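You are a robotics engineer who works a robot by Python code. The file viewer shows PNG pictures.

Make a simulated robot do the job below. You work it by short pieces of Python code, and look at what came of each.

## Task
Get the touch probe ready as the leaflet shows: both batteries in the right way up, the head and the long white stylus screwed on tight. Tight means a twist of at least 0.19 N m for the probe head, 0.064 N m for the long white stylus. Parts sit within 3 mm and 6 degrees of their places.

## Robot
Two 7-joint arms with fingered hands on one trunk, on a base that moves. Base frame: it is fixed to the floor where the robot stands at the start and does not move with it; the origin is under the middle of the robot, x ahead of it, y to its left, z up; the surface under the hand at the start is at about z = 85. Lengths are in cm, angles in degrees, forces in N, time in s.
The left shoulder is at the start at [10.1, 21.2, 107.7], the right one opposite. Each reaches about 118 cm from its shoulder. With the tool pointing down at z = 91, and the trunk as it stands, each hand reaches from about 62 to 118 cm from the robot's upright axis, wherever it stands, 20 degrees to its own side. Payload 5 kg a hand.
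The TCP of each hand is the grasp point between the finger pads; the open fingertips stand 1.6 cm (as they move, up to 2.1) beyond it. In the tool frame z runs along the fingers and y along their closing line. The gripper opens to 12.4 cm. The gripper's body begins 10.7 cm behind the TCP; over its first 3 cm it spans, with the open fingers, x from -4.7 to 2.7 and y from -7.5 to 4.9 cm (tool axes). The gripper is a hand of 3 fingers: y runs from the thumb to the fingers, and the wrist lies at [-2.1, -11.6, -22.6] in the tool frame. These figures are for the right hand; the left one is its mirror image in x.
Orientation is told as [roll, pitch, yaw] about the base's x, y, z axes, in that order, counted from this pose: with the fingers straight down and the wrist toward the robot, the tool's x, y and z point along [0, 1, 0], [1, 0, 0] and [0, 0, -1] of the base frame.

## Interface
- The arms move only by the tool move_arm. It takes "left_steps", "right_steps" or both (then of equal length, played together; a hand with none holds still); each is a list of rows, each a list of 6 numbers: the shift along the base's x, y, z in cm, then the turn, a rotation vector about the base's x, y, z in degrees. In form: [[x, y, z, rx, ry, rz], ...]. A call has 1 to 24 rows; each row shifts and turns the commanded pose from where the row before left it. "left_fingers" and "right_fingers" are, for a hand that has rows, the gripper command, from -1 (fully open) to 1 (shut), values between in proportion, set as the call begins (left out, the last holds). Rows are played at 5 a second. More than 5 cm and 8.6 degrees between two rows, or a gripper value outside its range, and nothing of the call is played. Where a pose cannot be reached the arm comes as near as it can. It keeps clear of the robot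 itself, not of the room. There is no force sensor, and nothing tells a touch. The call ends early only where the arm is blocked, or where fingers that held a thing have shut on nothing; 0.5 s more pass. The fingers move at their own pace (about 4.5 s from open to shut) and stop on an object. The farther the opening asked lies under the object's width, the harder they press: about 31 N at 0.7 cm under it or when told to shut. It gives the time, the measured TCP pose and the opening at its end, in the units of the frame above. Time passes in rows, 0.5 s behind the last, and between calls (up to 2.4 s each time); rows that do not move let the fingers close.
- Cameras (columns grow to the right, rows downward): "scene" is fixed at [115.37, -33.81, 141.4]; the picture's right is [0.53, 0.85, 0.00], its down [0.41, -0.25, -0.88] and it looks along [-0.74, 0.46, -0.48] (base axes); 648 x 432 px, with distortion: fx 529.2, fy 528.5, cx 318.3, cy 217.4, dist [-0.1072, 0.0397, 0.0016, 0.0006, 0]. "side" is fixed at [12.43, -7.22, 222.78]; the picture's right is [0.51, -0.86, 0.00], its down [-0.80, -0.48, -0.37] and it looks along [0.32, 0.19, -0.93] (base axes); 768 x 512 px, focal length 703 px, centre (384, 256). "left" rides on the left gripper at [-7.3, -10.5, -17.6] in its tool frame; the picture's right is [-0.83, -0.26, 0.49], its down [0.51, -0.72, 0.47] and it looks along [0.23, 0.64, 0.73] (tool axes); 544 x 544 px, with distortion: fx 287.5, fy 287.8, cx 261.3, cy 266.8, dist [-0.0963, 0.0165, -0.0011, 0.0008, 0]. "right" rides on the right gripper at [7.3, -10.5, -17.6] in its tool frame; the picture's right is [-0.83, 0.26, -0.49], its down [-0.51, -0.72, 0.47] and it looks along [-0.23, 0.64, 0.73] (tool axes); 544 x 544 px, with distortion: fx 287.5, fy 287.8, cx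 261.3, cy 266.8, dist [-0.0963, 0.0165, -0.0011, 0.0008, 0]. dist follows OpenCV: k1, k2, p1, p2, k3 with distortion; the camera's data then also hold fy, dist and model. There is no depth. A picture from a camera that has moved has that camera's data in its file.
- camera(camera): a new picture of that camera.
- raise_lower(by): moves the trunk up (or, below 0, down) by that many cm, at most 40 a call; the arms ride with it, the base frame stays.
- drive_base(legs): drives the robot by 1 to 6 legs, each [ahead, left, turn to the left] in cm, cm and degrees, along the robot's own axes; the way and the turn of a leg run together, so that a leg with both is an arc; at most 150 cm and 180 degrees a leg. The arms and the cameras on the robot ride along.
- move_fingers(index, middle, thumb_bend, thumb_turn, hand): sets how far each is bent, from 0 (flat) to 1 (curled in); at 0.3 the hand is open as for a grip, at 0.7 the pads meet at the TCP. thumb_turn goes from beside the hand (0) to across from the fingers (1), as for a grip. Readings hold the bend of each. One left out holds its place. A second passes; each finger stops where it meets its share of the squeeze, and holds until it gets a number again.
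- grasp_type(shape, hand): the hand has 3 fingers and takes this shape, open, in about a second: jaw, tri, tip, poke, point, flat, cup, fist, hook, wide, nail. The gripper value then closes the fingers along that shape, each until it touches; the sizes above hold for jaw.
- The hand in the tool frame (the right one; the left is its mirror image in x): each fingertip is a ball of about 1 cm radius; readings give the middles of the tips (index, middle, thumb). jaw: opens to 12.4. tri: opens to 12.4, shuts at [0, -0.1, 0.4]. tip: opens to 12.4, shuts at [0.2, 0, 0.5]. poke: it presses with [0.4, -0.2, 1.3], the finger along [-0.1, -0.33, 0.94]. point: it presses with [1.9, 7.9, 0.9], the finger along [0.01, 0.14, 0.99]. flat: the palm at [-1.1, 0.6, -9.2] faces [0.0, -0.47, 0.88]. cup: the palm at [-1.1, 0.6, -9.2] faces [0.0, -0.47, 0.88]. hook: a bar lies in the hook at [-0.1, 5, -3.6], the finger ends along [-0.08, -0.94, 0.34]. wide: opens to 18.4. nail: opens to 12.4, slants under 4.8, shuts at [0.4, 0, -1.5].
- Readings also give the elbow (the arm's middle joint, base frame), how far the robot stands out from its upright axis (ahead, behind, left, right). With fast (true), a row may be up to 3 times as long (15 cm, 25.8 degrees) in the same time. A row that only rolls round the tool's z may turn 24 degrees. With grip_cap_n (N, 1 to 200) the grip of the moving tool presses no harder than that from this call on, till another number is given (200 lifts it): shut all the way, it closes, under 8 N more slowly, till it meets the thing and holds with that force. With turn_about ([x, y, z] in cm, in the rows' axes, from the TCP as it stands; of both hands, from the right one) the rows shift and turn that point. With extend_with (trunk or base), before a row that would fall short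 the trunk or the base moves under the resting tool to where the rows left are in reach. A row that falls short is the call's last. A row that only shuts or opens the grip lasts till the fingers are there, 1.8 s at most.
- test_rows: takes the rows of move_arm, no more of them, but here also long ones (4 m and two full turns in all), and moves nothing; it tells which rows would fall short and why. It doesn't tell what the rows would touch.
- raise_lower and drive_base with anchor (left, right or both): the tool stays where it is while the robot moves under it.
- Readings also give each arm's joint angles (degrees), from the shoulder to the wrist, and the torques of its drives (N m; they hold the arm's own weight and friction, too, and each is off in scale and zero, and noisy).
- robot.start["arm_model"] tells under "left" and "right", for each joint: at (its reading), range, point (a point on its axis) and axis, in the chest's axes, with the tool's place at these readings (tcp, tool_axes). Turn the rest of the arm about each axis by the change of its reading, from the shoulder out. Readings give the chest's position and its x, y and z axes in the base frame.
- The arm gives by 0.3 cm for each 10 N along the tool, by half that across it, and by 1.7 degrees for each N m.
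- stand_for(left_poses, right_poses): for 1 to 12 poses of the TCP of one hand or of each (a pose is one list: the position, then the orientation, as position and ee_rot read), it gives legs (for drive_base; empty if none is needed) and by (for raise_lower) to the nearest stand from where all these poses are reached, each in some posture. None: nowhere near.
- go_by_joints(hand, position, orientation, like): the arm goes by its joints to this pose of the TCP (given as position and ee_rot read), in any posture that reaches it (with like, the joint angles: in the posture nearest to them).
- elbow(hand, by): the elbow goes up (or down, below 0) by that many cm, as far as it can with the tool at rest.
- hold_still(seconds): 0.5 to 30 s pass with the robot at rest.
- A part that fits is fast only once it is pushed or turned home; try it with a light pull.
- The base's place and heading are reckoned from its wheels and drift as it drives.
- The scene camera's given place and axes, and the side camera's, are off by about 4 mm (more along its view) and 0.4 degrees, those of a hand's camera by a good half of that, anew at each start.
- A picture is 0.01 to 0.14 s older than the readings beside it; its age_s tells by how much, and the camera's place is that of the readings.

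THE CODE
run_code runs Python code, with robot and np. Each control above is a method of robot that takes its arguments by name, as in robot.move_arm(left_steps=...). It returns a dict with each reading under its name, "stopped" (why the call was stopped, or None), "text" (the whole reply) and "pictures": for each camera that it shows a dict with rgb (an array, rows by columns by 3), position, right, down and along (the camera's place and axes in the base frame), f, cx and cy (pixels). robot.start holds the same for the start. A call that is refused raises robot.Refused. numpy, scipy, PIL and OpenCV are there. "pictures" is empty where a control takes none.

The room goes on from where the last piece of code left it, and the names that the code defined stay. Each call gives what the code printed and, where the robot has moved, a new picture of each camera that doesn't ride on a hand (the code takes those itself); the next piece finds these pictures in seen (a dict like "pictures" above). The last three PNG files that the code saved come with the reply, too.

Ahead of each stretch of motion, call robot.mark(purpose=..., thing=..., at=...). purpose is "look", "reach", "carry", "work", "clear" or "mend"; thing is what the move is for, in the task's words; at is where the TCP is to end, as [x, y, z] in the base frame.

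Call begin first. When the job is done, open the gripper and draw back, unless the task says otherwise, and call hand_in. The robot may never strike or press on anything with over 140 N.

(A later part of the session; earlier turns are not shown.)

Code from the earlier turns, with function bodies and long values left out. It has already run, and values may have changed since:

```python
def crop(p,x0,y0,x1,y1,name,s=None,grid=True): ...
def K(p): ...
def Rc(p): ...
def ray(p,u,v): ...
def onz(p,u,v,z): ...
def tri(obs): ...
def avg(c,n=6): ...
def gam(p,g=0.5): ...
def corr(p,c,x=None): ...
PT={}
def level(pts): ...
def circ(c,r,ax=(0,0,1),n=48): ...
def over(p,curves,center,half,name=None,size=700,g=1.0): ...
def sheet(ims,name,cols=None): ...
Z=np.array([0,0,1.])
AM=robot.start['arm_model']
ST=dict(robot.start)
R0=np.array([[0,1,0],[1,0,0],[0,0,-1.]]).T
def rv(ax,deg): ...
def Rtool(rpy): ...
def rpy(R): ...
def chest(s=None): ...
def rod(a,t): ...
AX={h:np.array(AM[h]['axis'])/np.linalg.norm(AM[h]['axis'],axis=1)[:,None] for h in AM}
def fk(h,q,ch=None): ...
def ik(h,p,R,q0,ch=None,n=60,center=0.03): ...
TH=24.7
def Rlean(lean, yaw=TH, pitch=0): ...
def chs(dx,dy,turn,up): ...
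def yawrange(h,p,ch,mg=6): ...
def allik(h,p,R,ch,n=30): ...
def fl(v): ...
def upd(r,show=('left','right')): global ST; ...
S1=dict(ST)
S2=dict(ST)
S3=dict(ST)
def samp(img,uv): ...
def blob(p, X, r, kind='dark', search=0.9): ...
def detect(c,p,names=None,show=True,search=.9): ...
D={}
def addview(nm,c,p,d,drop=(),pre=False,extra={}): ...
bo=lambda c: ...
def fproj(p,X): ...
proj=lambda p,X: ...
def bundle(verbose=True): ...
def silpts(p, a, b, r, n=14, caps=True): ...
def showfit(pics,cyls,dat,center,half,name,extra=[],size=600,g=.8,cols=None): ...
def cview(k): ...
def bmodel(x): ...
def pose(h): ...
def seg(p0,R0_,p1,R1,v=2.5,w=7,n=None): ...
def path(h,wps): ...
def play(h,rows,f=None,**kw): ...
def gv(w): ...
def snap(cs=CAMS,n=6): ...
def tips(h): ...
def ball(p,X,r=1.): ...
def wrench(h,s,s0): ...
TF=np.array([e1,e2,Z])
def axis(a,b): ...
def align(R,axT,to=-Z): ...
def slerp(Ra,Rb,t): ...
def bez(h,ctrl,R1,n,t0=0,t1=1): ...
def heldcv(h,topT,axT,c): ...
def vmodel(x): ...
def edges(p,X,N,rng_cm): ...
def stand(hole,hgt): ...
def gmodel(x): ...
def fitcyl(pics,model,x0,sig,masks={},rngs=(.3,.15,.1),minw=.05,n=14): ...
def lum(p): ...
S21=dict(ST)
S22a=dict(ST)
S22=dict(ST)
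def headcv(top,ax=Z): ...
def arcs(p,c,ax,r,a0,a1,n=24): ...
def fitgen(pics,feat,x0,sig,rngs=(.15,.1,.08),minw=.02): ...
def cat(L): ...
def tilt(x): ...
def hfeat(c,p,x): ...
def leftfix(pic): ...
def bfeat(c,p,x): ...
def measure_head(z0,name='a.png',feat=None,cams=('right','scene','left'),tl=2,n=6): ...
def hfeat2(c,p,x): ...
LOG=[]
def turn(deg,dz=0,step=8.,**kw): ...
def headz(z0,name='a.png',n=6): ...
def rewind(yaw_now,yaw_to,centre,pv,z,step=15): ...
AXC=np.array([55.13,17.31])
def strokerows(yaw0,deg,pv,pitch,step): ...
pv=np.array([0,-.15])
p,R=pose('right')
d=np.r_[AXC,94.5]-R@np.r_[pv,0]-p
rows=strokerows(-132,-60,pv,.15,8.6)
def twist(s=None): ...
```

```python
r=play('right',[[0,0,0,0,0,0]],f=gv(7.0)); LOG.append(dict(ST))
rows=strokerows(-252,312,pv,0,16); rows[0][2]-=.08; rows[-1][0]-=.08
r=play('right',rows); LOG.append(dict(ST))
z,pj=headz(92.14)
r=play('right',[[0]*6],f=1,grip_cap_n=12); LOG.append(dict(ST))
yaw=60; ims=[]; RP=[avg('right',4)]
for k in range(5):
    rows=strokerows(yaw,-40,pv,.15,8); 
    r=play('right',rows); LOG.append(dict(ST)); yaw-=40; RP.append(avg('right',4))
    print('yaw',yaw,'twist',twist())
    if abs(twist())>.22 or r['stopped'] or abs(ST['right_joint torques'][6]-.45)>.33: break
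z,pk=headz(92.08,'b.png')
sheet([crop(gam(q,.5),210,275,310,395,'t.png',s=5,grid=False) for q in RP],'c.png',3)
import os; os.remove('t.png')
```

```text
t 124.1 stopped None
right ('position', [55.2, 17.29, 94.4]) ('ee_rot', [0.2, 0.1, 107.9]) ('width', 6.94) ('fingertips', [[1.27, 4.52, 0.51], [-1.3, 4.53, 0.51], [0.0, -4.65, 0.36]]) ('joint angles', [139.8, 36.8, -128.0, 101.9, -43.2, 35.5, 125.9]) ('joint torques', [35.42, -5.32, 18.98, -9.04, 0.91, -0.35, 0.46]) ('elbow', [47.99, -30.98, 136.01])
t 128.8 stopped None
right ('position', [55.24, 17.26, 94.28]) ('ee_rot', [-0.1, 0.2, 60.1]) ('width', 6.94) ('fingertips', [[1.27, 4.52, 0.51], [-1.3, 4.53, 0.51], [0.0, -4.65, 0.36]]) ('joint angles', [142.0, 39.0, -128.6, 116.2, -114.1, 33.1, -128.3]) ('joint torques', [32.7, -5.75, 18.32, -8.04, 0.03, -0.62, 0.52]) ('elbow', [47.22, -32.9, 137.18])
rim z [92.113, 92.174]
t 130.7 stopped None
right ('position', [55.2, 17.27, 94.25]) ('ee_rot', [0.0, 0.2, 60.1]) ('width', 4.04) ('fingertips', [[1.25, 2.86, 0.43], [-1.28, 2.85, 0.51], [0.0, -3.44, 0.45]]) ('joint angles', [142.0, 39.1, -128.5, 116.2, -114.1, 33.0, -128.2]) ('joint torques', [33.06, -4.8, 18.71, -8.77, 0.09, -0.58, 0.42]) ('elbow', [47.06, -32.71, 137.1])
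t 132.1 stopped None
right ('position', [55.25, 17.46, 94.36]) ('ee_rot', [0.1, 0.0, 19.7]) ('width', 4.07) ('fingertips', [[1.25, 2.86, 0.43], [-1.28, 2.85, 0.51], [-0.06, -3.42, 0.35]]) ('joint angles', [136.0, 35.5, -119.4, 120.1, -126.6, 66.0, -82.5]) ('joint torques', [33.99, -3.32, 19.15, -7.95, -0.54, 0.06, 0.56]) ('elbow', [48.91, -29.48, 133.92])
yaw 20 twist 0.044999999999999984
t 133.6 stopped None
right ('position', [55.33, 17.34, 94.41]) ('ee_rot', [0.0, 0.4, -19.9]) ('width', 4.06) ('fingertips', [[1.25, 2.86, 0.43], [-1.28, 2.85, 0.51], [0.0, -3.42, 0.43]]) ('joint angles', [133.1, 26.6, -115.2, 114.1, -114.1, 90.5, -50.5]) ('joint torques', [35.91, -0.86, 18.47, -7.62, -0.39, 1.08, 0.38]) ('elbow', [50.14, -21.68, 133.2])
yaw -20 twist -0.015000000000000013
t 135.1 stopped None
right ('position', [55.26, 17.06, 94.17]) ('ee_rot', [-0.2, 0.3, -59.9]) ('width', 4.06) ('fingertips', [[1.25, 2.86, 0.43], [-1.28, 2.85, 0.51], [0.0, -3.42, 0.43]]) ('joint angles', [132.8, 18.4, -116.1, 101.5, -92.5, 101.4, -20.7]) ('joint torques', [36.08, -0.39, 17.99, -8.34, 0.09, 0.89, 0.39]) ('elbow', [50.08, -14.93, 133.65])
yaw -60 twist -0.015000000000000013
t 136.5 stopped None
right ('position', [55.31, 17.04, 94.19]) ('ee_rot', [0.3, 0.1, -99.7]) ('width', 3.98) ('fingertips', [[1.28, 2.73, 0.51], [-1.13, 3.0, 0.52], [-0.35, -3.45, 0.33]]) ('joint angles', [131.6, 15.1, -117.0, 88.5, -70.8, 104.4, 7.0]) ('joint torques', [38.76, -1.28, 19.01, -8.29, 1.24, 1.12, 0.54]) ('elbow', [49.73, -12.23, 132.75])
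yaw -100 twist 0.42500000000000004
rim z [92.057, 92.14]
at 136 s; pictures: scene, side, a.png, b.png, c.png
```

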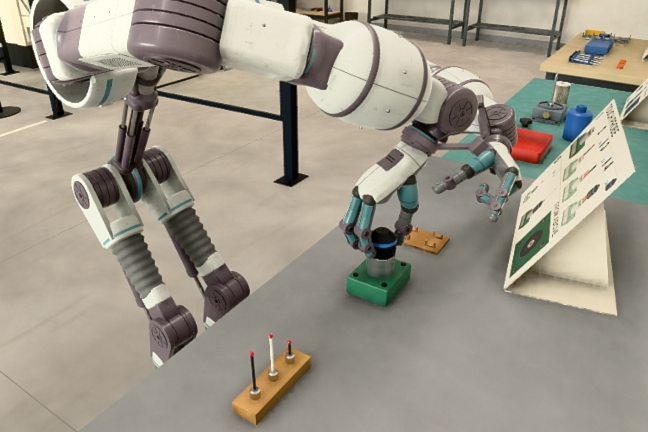

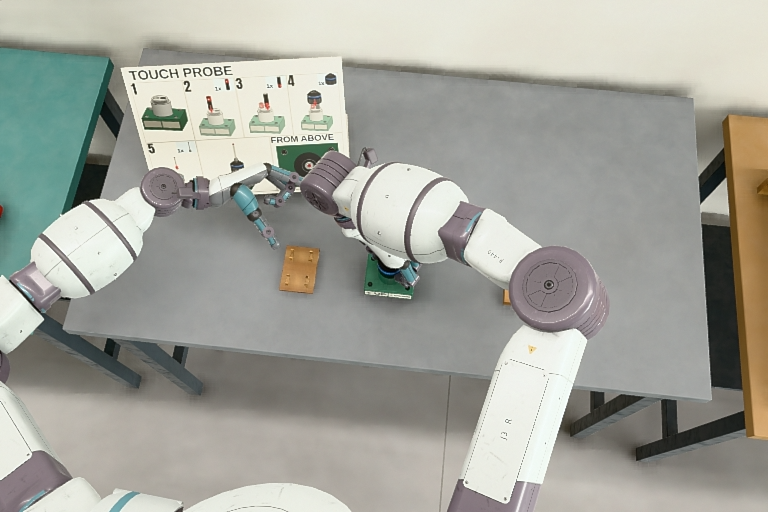

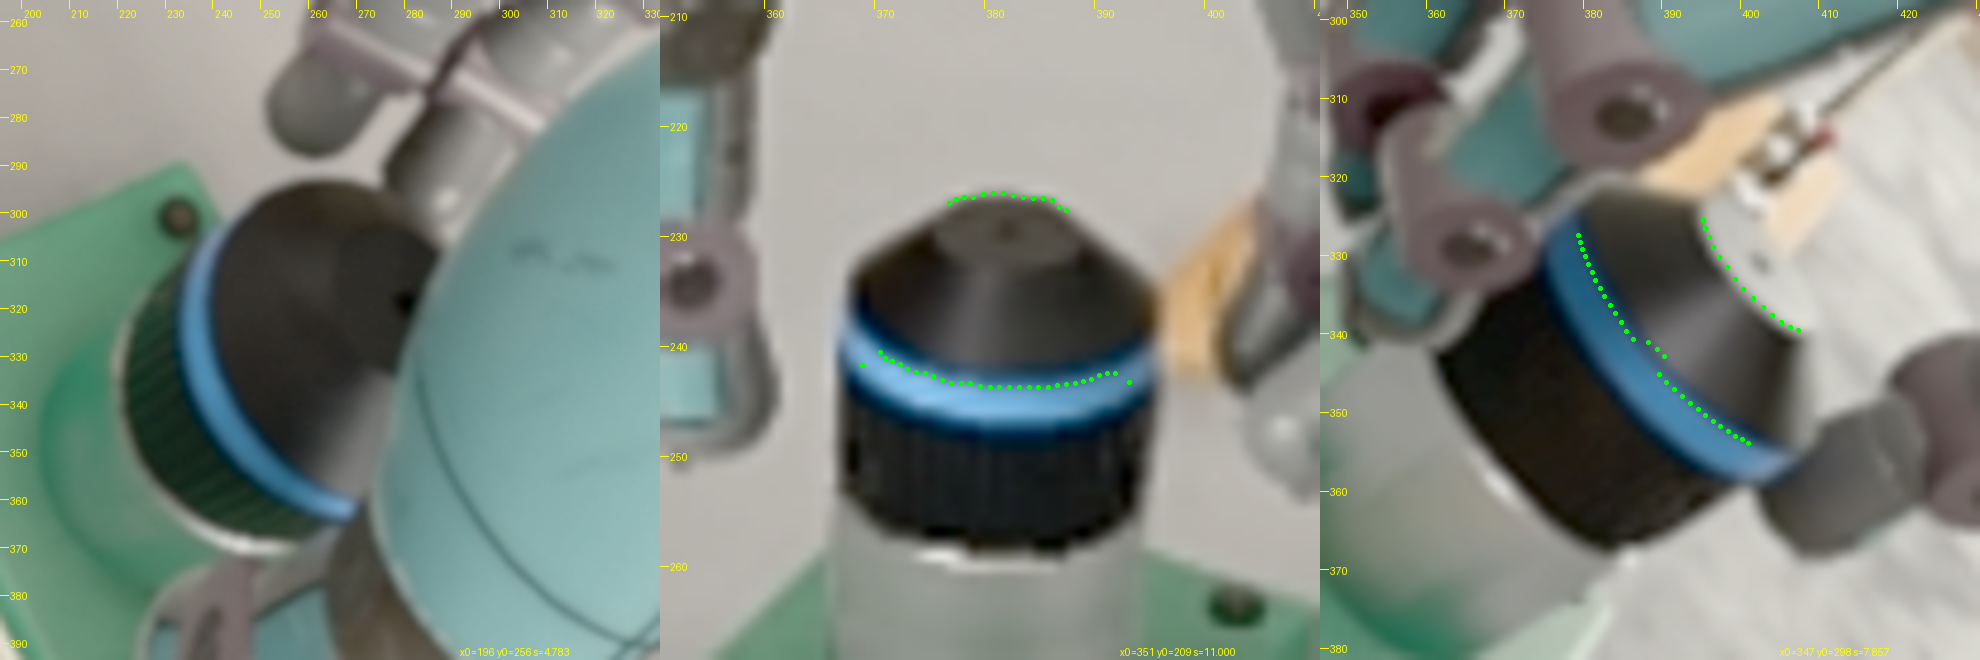

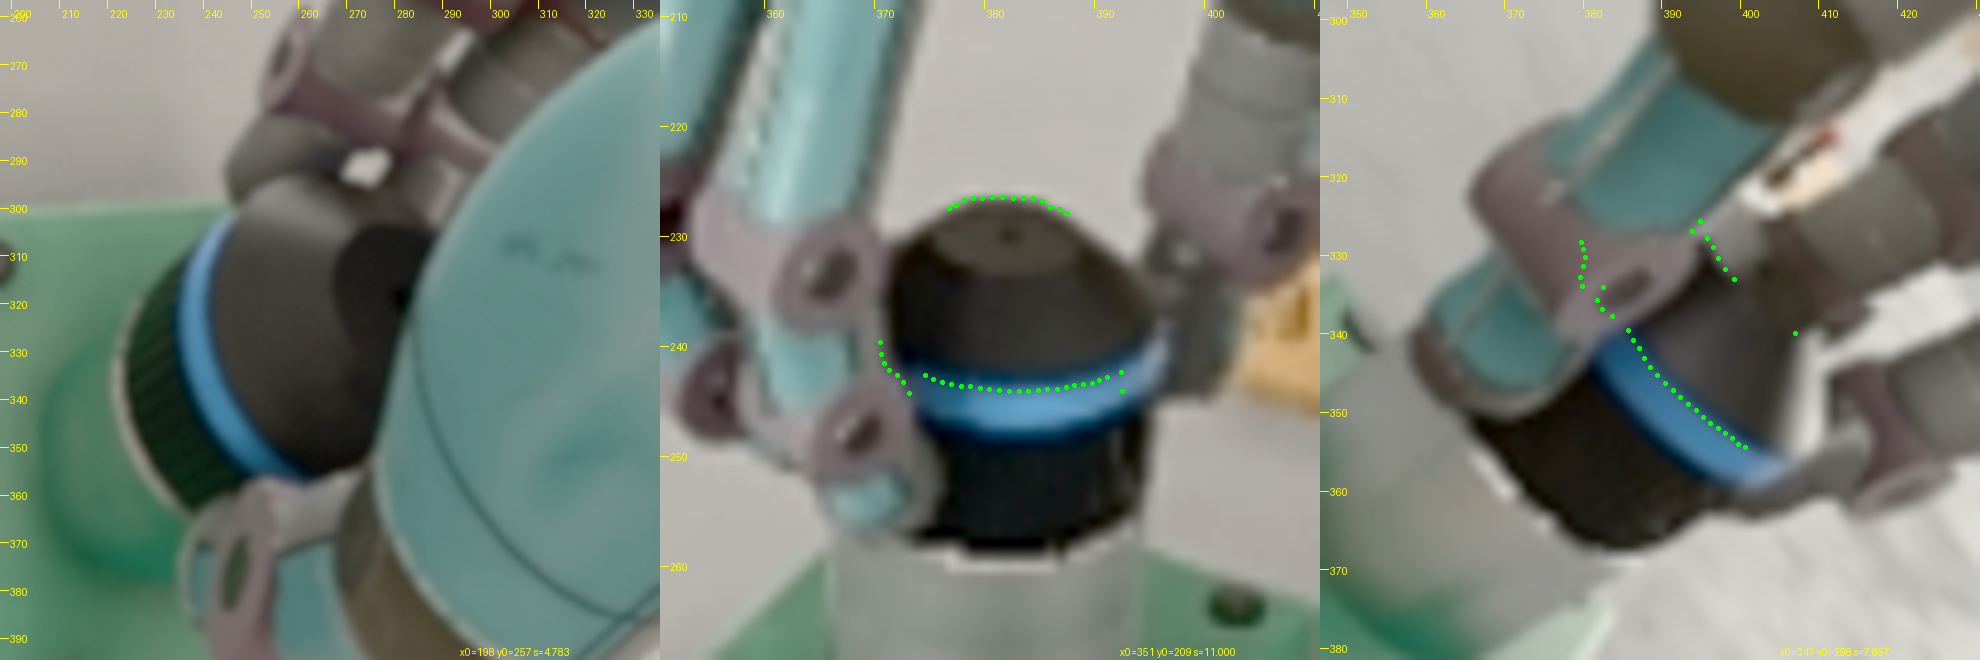

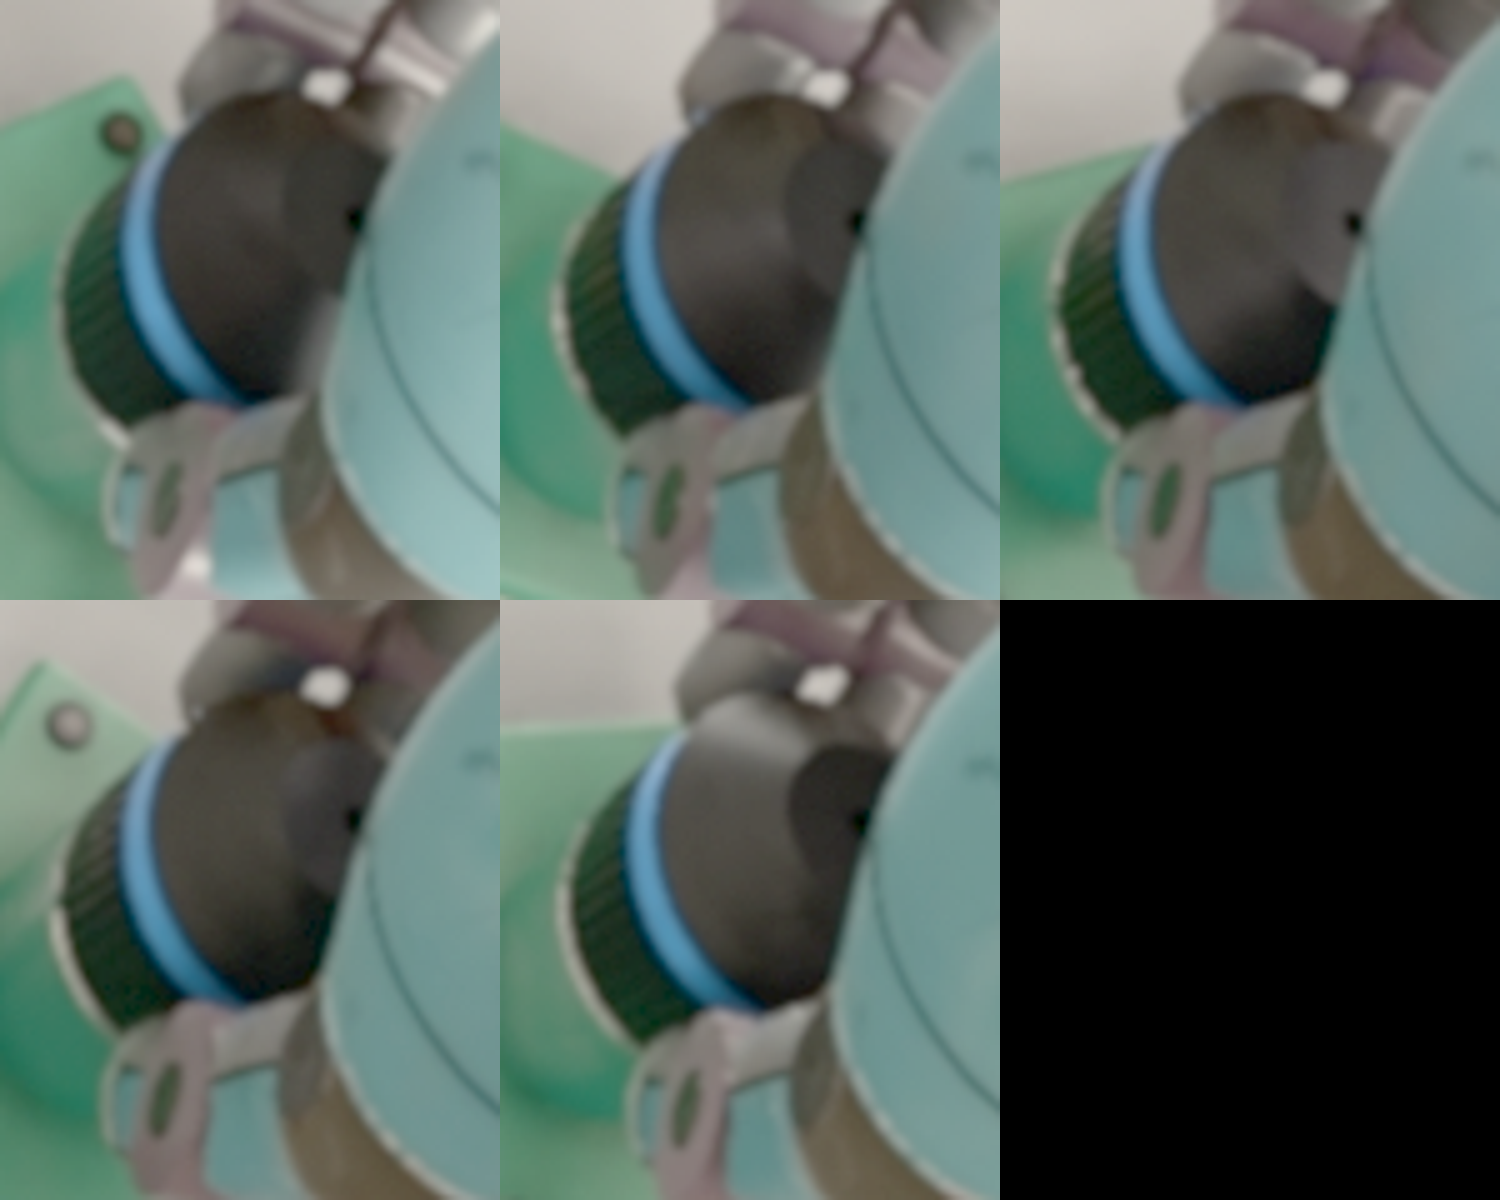

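```python
def frames(h,s):
    m=AM[h]; cp,cR=chest(s); q=s[h+'_joint angles']; R=cR.copy(); Rs=[]
    for i in range(7): R=R@rod(AX[h][i],np.radians(q[i]-m['at'][i])); Rs.append(R)
    return Rs
def regress(s,h='right'):
    pp,RR,pts,axs=fk(h,s[h+'_joint angles'],chest(s)); Rs=frames(h,s); pts=pts/100; Y=np.zeros((7,35))
    for l in range(7):
        for j in range(l+1):
            Y[j,4*l]=axs[j]@np.cross(pts[l]-pts[j],9.81*Z)*3
            for k in range(3): Y[j,4*l+1+k]=axs[j]@np.cross(Rs[l][:,k],9.81*Z)*.3
    Y[:,28:]=np.diag([1,1,.7,.7,.15,.15,.1])
    J=np.r_[np.cross(axs,(pp+RR@[0,-.15,.45])/100-pts).T,axs.T]
    return Y,-J.T,np.array(s[h+'_joint torques'])
NZ=np.array([.45,.45,.35,.35,.07,.07,.045])
FREE=[dict(robot.start),S1,S2,S3,S21,S22a,S22]
def torque_est(tests,held):
    A=[np.eye(35)];b=[np.zeros(35)]
    for s in FREE+held:
        Y,G,t=regress(s); Cn=np.diag(NZ**2)
        if any(s is k for k in held) and s['right_width']<WOPEN: Cn=Cn+G@np.diag(np.array([4,4,4,.1,.1,.02])**2)@G.T
        L=np.linalg.inv(np.linalg.cholesky(Cn)); A.append(L@Y); b.append(L@t)
    A=np.vstack(A); th=np.linalg.lstsq(A,np.concatenate(b),rcond=None)[0]
    for s in tests:
        Y,G,t=regress(s); Pw=np.diag(np.array([6,6,6,.1,.1,1])**2); Kk=Pw@G.T@np.linalg.inv(G@Pw@G.T+np.diag(NZ**2))
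        print(round(s['time_s']),s['right_ee_rot'][2],s['right_width'],Kk@(t-Y@th),'+-%.2f'%np.sqrt((Pw-Kk@G@Pw)[5,5]),'twist %.2f'%twist(s))
WOPEN=6
torque_est(LOG,LOG[:-1]); HELD=LOG[:-1]
```

```text
84 -62.1 3.99 [ 1.95  3.64  1.74 -0.05  0.01 -0.15] +-0.07 twist -0.05
86 -134.0 3.9 [ 1.87  3.33  0.98 -0.   -0.    0.13] +-0.06 twist 0.15
90 114.0 4.14 [2.22 0.98 0.64 0.05 0.03 0.11] +-0.07 twist -0.10
91 114.1 6.9 [-0.09 -0.23  0.25 -0.01 -0.03 -0.04] +-0.07 twist 0.11
96 60.1 6.92 [-0.22 -0.33  0.26  0.02 -0.01 -0.01] +-0.07 twist 0.11
98 60.0 4.09 [ 0.01 -0.38  0.75 -0.01  0.01  0.01] +-0.07 twist -0.03
103 -132.3 4.01 [ 1.32 -2.06 -2.18 -0.01 -0.03 -0.02] +-0.06 twist 0.07
106 107.7 3.96 [-0.57  0.29 -2.58 -0.03 -0.04 -0.09] +-0.08 twist 0.01
108 107.7 7.0 [-0.23 -0.69  0.53  0.06 -0.   -0.03] +-0.08 twist 0.01
113 60.0 7.01 [ 0.03  0.09 -0.01 -0.01 -0.03 -0.03] +-0.07 twist 0.01
115 60.0 4.0 [ 0.2   0.83 -1.3   0.03 -0.03 -0.02] +-0.07 twist -0.06
119 -132.0 3.94 [ 0.44 -4.34 -2.47  0.   -0.01 -0.08] +-0.06 twist -0.02
121 167.8 3.95 [ 0.07 -1.23 -2.17  0.03 -0.04 -0.07] +-0.06 twist 0.14
123 107.7 3.96 [-2.5   0.27 -1.   -0.03 -0.06 -0.04] +-0.08 twist 0.04
124 107.9 6.94 [ 0.17 -0.54  0.06  0.05 -0.   -0.03] +-0.08 twist -0.02
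129 60.1 6.94 [ 0.08 -0.78  0.8   0.03  0.05  0.08] +-0.07 twist -0.02
131 60.1 4.04 [-0.18  0.42 -0.54  0.01 -0.05 -0.03] +-0.07 twist -0.02
132 19.7 4.07 [-0.03 -0.52 -0.65  0.02 -0.04  0.1 ] +-0.07 twist 0.04
134 -19.9 4.06 [ 0.35  1.52 -1.45 -0.   -0.01 -0.02] +-0.07 twist -0.02
135 -59.9 4.06 [ 0.52 -0.17  1.03 -0.01 -0.04 -0.  ] +-0.07 twist -0.02
136 -99.7 3.98 [ 3.3  -1.19 -1.5   0.   -0.01  0.31] +-0.07 twist 0.43
at 136 s; pictures: none, as the robot has not moved
```

```python
r=play('right',strokerows(-100,-7,pv,0,3.5)); LOG.append(dict(ST))
torque_est(LOG[-2:],HELD)
```

```text
t 137.2 stopped None
right ('position', [55.05, 17.21, 94.27]) ('ee_rot', [0.0, 0.0, -106.3]) ('width', 3.99) ('fingertips', [[1.28, 2.73, 0.51], [-1.16, 2.89, 0.51], [-0.31, -3.38, 0.35]]) ('joint angles', [130.9, 15.3, -116.4, 86.6, -67.6, 104.7, 11.6]) ('joint torques', [39.76, -0.32, 18.06, -9.67, 0.7, 1.12, 0.68]) ('elbow', [49.44, -12.35, 132.24])
136 -99.7 3.98 [ 3.3  -1.19 -1.5   0.   -0.01  0.31] +-0.07 twist 0.43
137 -106.3 3.99 [ 0.5  -0.71 -1.04 -0.   -0.06  0.37] +-0.06 twist 0.37
at 137 s; pictures: scene, side
```

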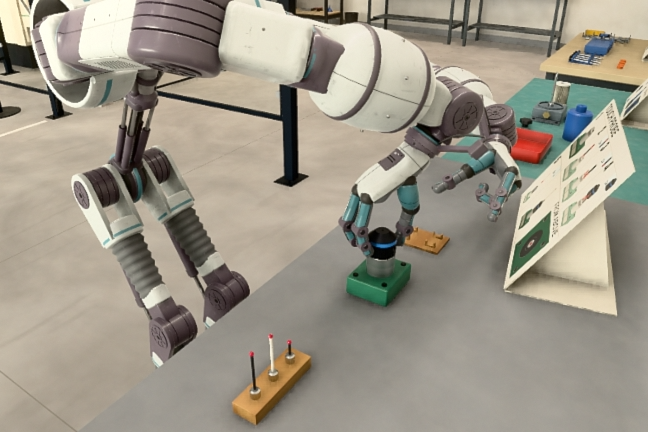

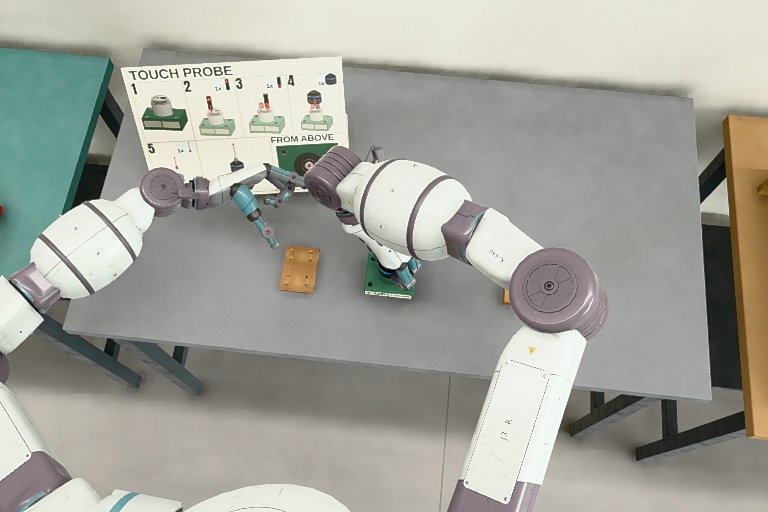

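```python
robot.mark(purpose='clear',thing='probe head',at=fl(pose('right')[0]+6*Z))
r=play('right',[[0]*6],f=gv(6.4)); LOG.append(dict(ST)); HELD=HELD+[LOG[-1]]
torque_est(LOG[-3:],HELD)
sw=PT['ballW'].copy(); RS=rv(Z,TH)@R0; preS=np.array([sw[0],sw[1],98.5])
robot.mark(purpose='reach',thing='long white stylus',at=fl([sw[0],sw[1],88.8]))
p,R=pose('right')
rows=bez('right',[p+13*Z,preS+8*Z,preS],RS,23,t0=.06)
print(np.abs(np.array(rows)).max(0))
t=robot.test_rows(right_steps=rows)['text']; print(t)
if 'every row' in t:
    r=play('right',rows); FREE.append(dict(ST))
    P30,C30=snap(n=8); S30=dict(ST)
    z,_=headz(92.08,'b.png')
    D['P30','right']=detect('right',P30['right'],search=.5)
    crop(P30['right'],0,0,544,544,'a.png',s=2)
    cv=[circ(sw,.3),circ(sw-6.45*Z,.25),circ(sw-6.75*Z,.7),circ(sw-7.65*Z,.7)]
    sheet([over(C30[c],cv,sw-6.5*Z,2.5,size=800) for c in('scene','right')],'c.png')
```

```text
t 138.8 stopped None
right ('position', [55.06, 17.19, 94.31]) ('ee_rot', [0.1, 0.0, -107.0]) ('width', 6.36) ('fingertips', [[1.24, 4.13, 0.45], [-1.18, 4.21, 0.55], [-0.12, -4.33, 0.4]]) ('joint angles', [130.8, 15.3, -116.4, 86.4, -67.3, 104.7, 12.1]) ('joint torques', [38.98, 0.6, 17.11, -9.26, 0.38, 1.12, 0.45]) ('elbow', [50.08, -11.96, 132.04])
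136 -99.7 3.98 [ 3.35 -1.18 -1.68  0.01 -0.    0.3 ] +-0.07 twist 0.43
137 -106.3 3.99 [ 0.54 -0.7  -1.22  0.   -0.05  0.36] +-0.06 twist 0.37
139 -107.0 6.36 [-0.27  0.39  0.57 -0.05 -0.06  0.05] +-0.06 twist 0.15
[0.98 2.34 1.17 0.01 0.   7.92]
every row is in reach
right fingertips at the last pose, as now bent (base frame): [[70.0, -7.7, 98.0], [71.0, -9.8, 98.0], [62.9, -12.4, 98.1]]
t 143.7 stopped None
right ('position', [66.75, -10.6, 98.49]) ('ee_rot', [-0.2, 0.0, 24.7]) ('width', 6.36) ('fingertips', [[1.18, 4.19, 0.44], [-1.18, 4.21, 0.55], [-0.12, -4.33, 0.4]]) ('joint angles', [140.8, 71.5, -119.7, 117.6, -115.8, 53.5, -128.7]) ('joint torques', [24.6, -12.08, 20.8, -6.41, -0.19, -0.66, 0.48]) ('elbow', [34.78, -54.67, 128.64])
rim z [92.045, 92.108]
right ballW [240.09 343.16] [ 0.02 -0.09] r 0.280 sd 0.004 sc 105
right ballB [273.55 362.77] [ 0.47 -0.01] r 0.309 sd 0.037 sc 3
right ballS [183.88 334.83] [-0.01 -0.09] r 0.287 sd 0.008 sc 90
right head [166.96 146.79] [-0.38  0.1 ] r 0.235 sd 0.019 sc 1
at 144 s; pictures: scene, side, b.png, a.png, c.png
```

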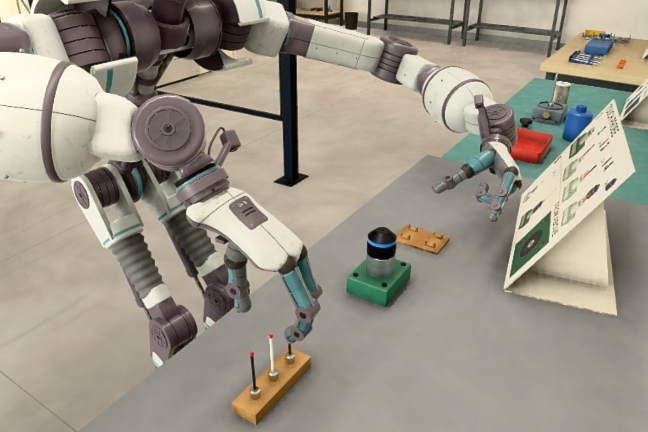

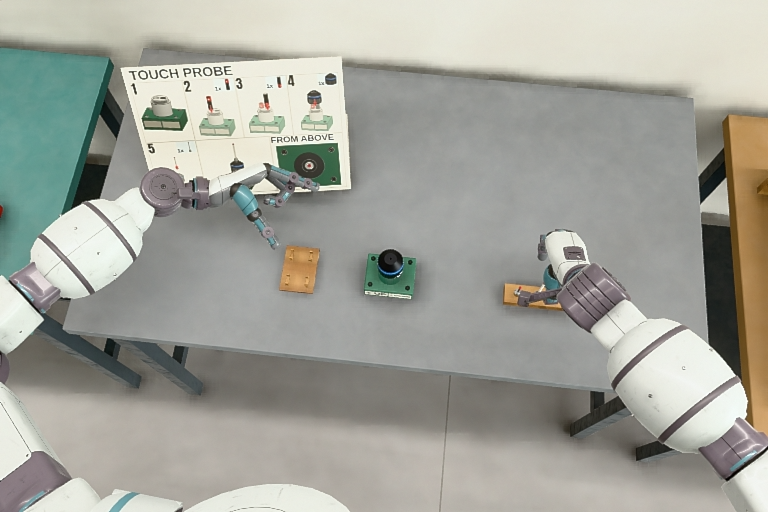

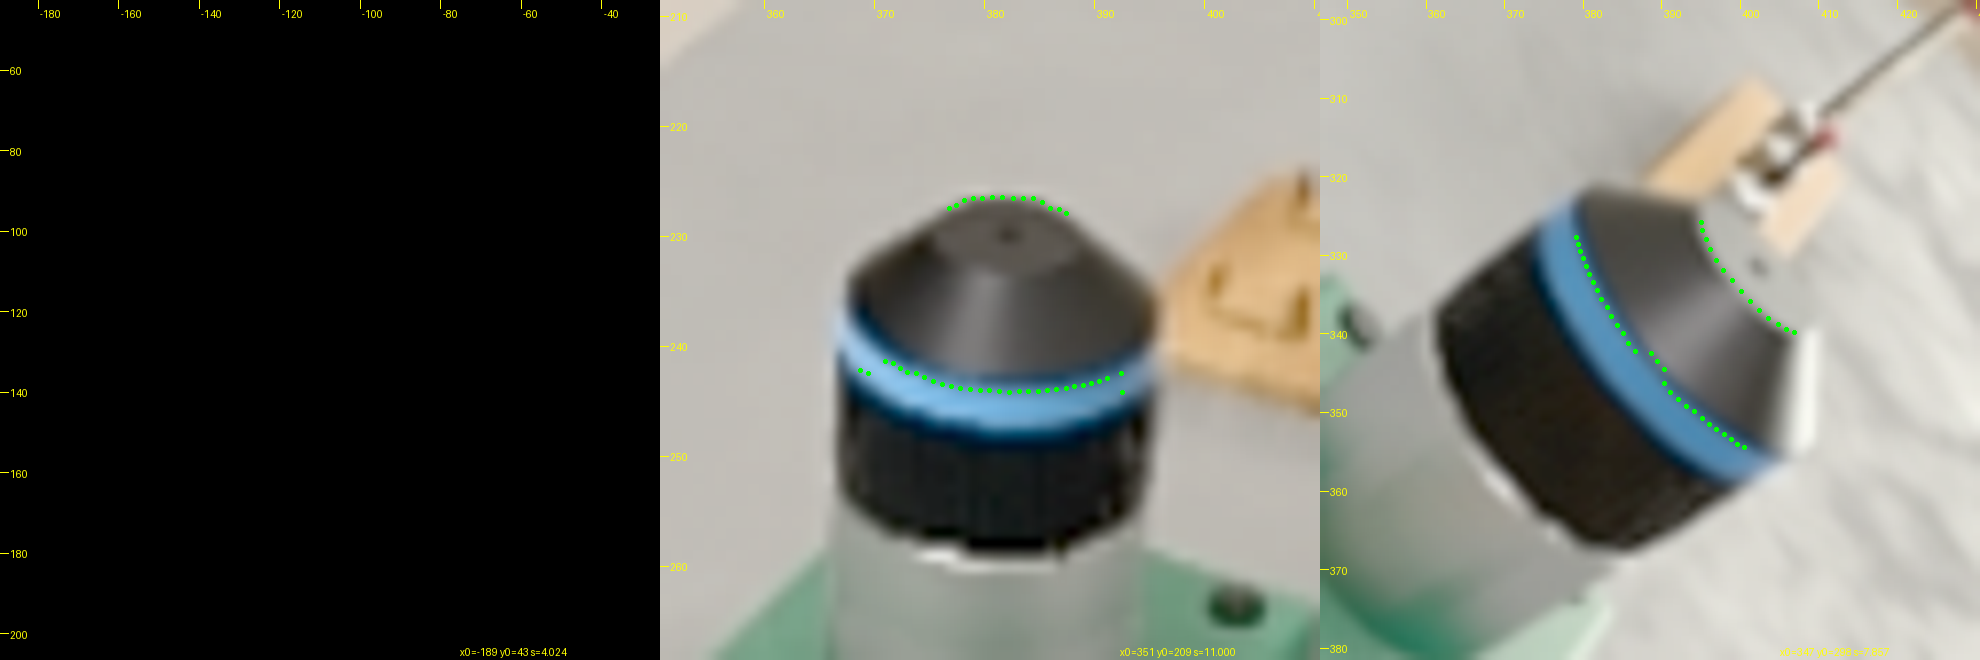

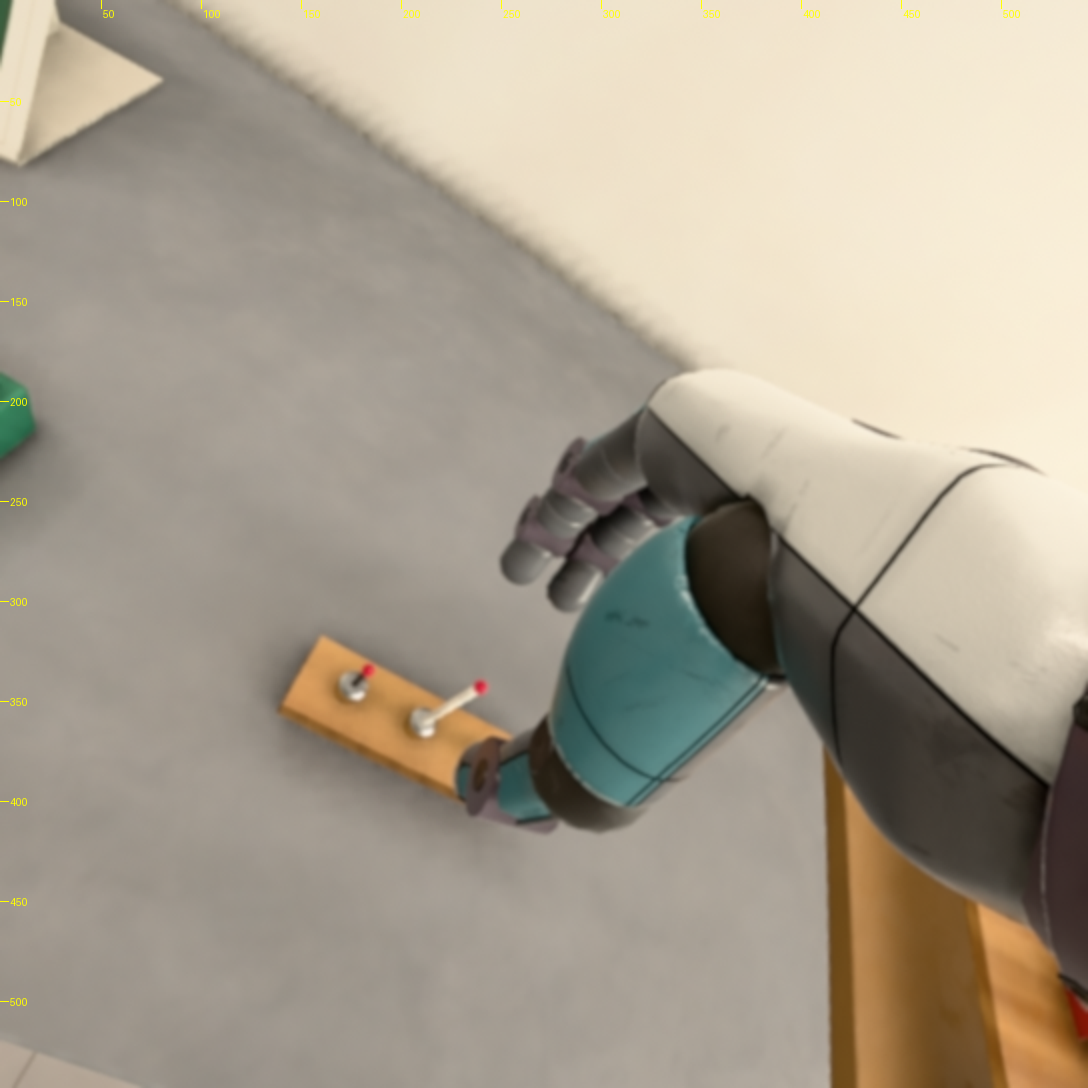

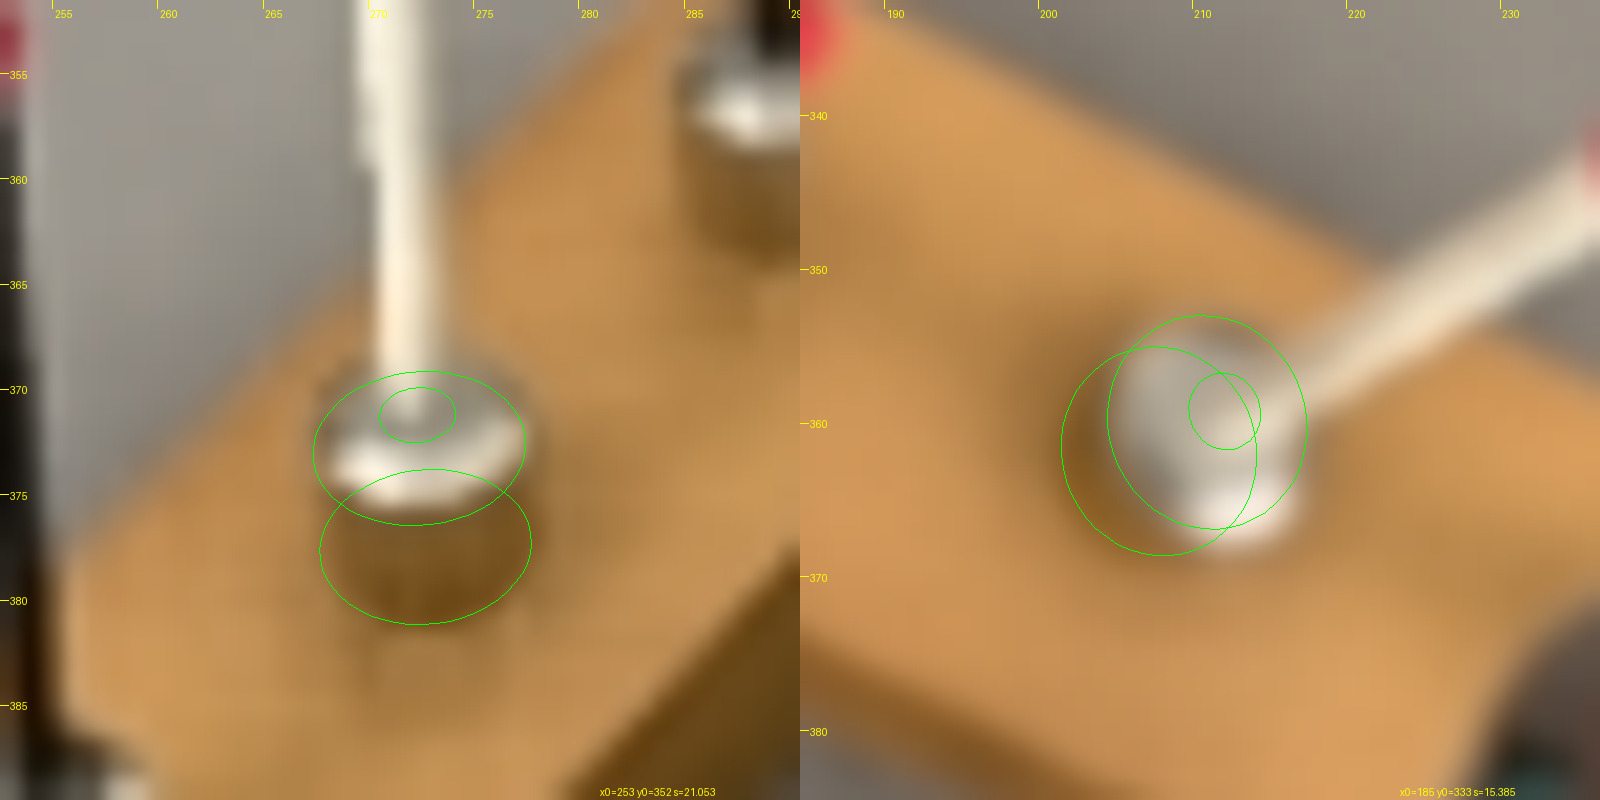

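```python
addview('P30','right',P30['right'],D['P30','right'],('ballB','head'))
bundle(False); sw=PT['ballW'].copy(); body=(PT['holeL']+PT['holeR'])/2; CL=cview('P21left'); print(sw,body)
cr=cview('P30right'); cs=corr(P30['scene'],'scene'); cd=cview('P2side')
print(tri([(cr,160.3,317),(cs,310.6,356),(cd,504.4,282.7)]),tri([(cs,255.3,414.5),(cd,568.7,288.7)]))
gS=np.array([sw[0],sw[1],89.1])-RS@[0,.05,0]
r=play('right',path('right',[(gS+2*Z,RS,dict(n=6)),(gS,RS,dict(n=4))]),f=gv(2.3))
P31,C31=snap(n=8); S31=dict(ST); FREE.append(S31)
def stycv(b,ax=Z): return [circ(b,.3,ax),circ(b-6.6*ax,.7,ax),circ(b-7.65*ax,.7,ax)]
print((tips('right')-sw)@TF.T)
sheet([over(C31[c],stycv(sw)+[ball(C31[c],t) for t in tips('right')],sw-5*Z,6,size=900,g=.8) for c in('scene','right')],'a.png')
sheet([over(C31['scene'],[],sw-6.5*Z,4,size=900,g=.8),over(leftfix(P31['left']),[],sw-5.5*Z,6,size=900)],'b.png')
detect('right',P31['right'],['ballS'],search=.5);
```

```text
scene [-0.24 -0.13 -0.07 -0.23 -0.63 -0.21] [0.21 0.21 0.23 0.14 0.14 0.16]
side [ 0.02  0.13 -0.21  0.04  0.18 -0.06] [0.33 0.33 0.23 0.13 0.13 0.08]
left [ 0.15 -0.08  0.18 -0.07 -0.19 -0.19] [0.07 0.08 0.06 0.09 0.08 0.08]
right [ 0.01  0.02  0.14 -0.09  0.03  0.18] [0.1  0.09 0.1  0.13 0.13 0.1 ]
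drift [ 0.02 -0.04  0.08] cost 25.25890990307367 []
[ 66.68 -10.49  94.54] [55.16 17.32 93.06]
(array([65.79, -3.69, 86.81]), [array([-0.1, -0.1]), array([ 0.1, -0. ]), array([0.1, 0.1])]) (array([ 71.29, -15.53,  86.92]), [array([ 0., -0.]), array([0., 0.])])
t 146.1 stopped None
right ('position', [66.52, -10.46, 89.0]) ('ee_rot', [-0.1, 0.0, 24.6]) ('width', 2.39) ('fingertips', [[1.22, 2.09, 0.47], [-1.23, 2.1, 0.41], [-0.01, -2.18, 0.31]]) ('joint angles', [131.1, 69.8, -121.4, 115.8, -127.1, 46.7, -121.1]) ('joint torques', [25.32, -8.1, 20.11, -5.17, -0.16, -0.59, 0.53]) ('elbow', [36.55, -53.5, 126.06])
[[ 1.96  1.31 -6.01]
 [ 1.97 -1.14 -5.95]
 [-2.31  0.08 -5.85]]
right ballS [227.39 292.93] [0.02 0.1 ] r 0.280 sd 0.003 sc 120
at 146 s; pictures: scene, side, a.png, b.png
```

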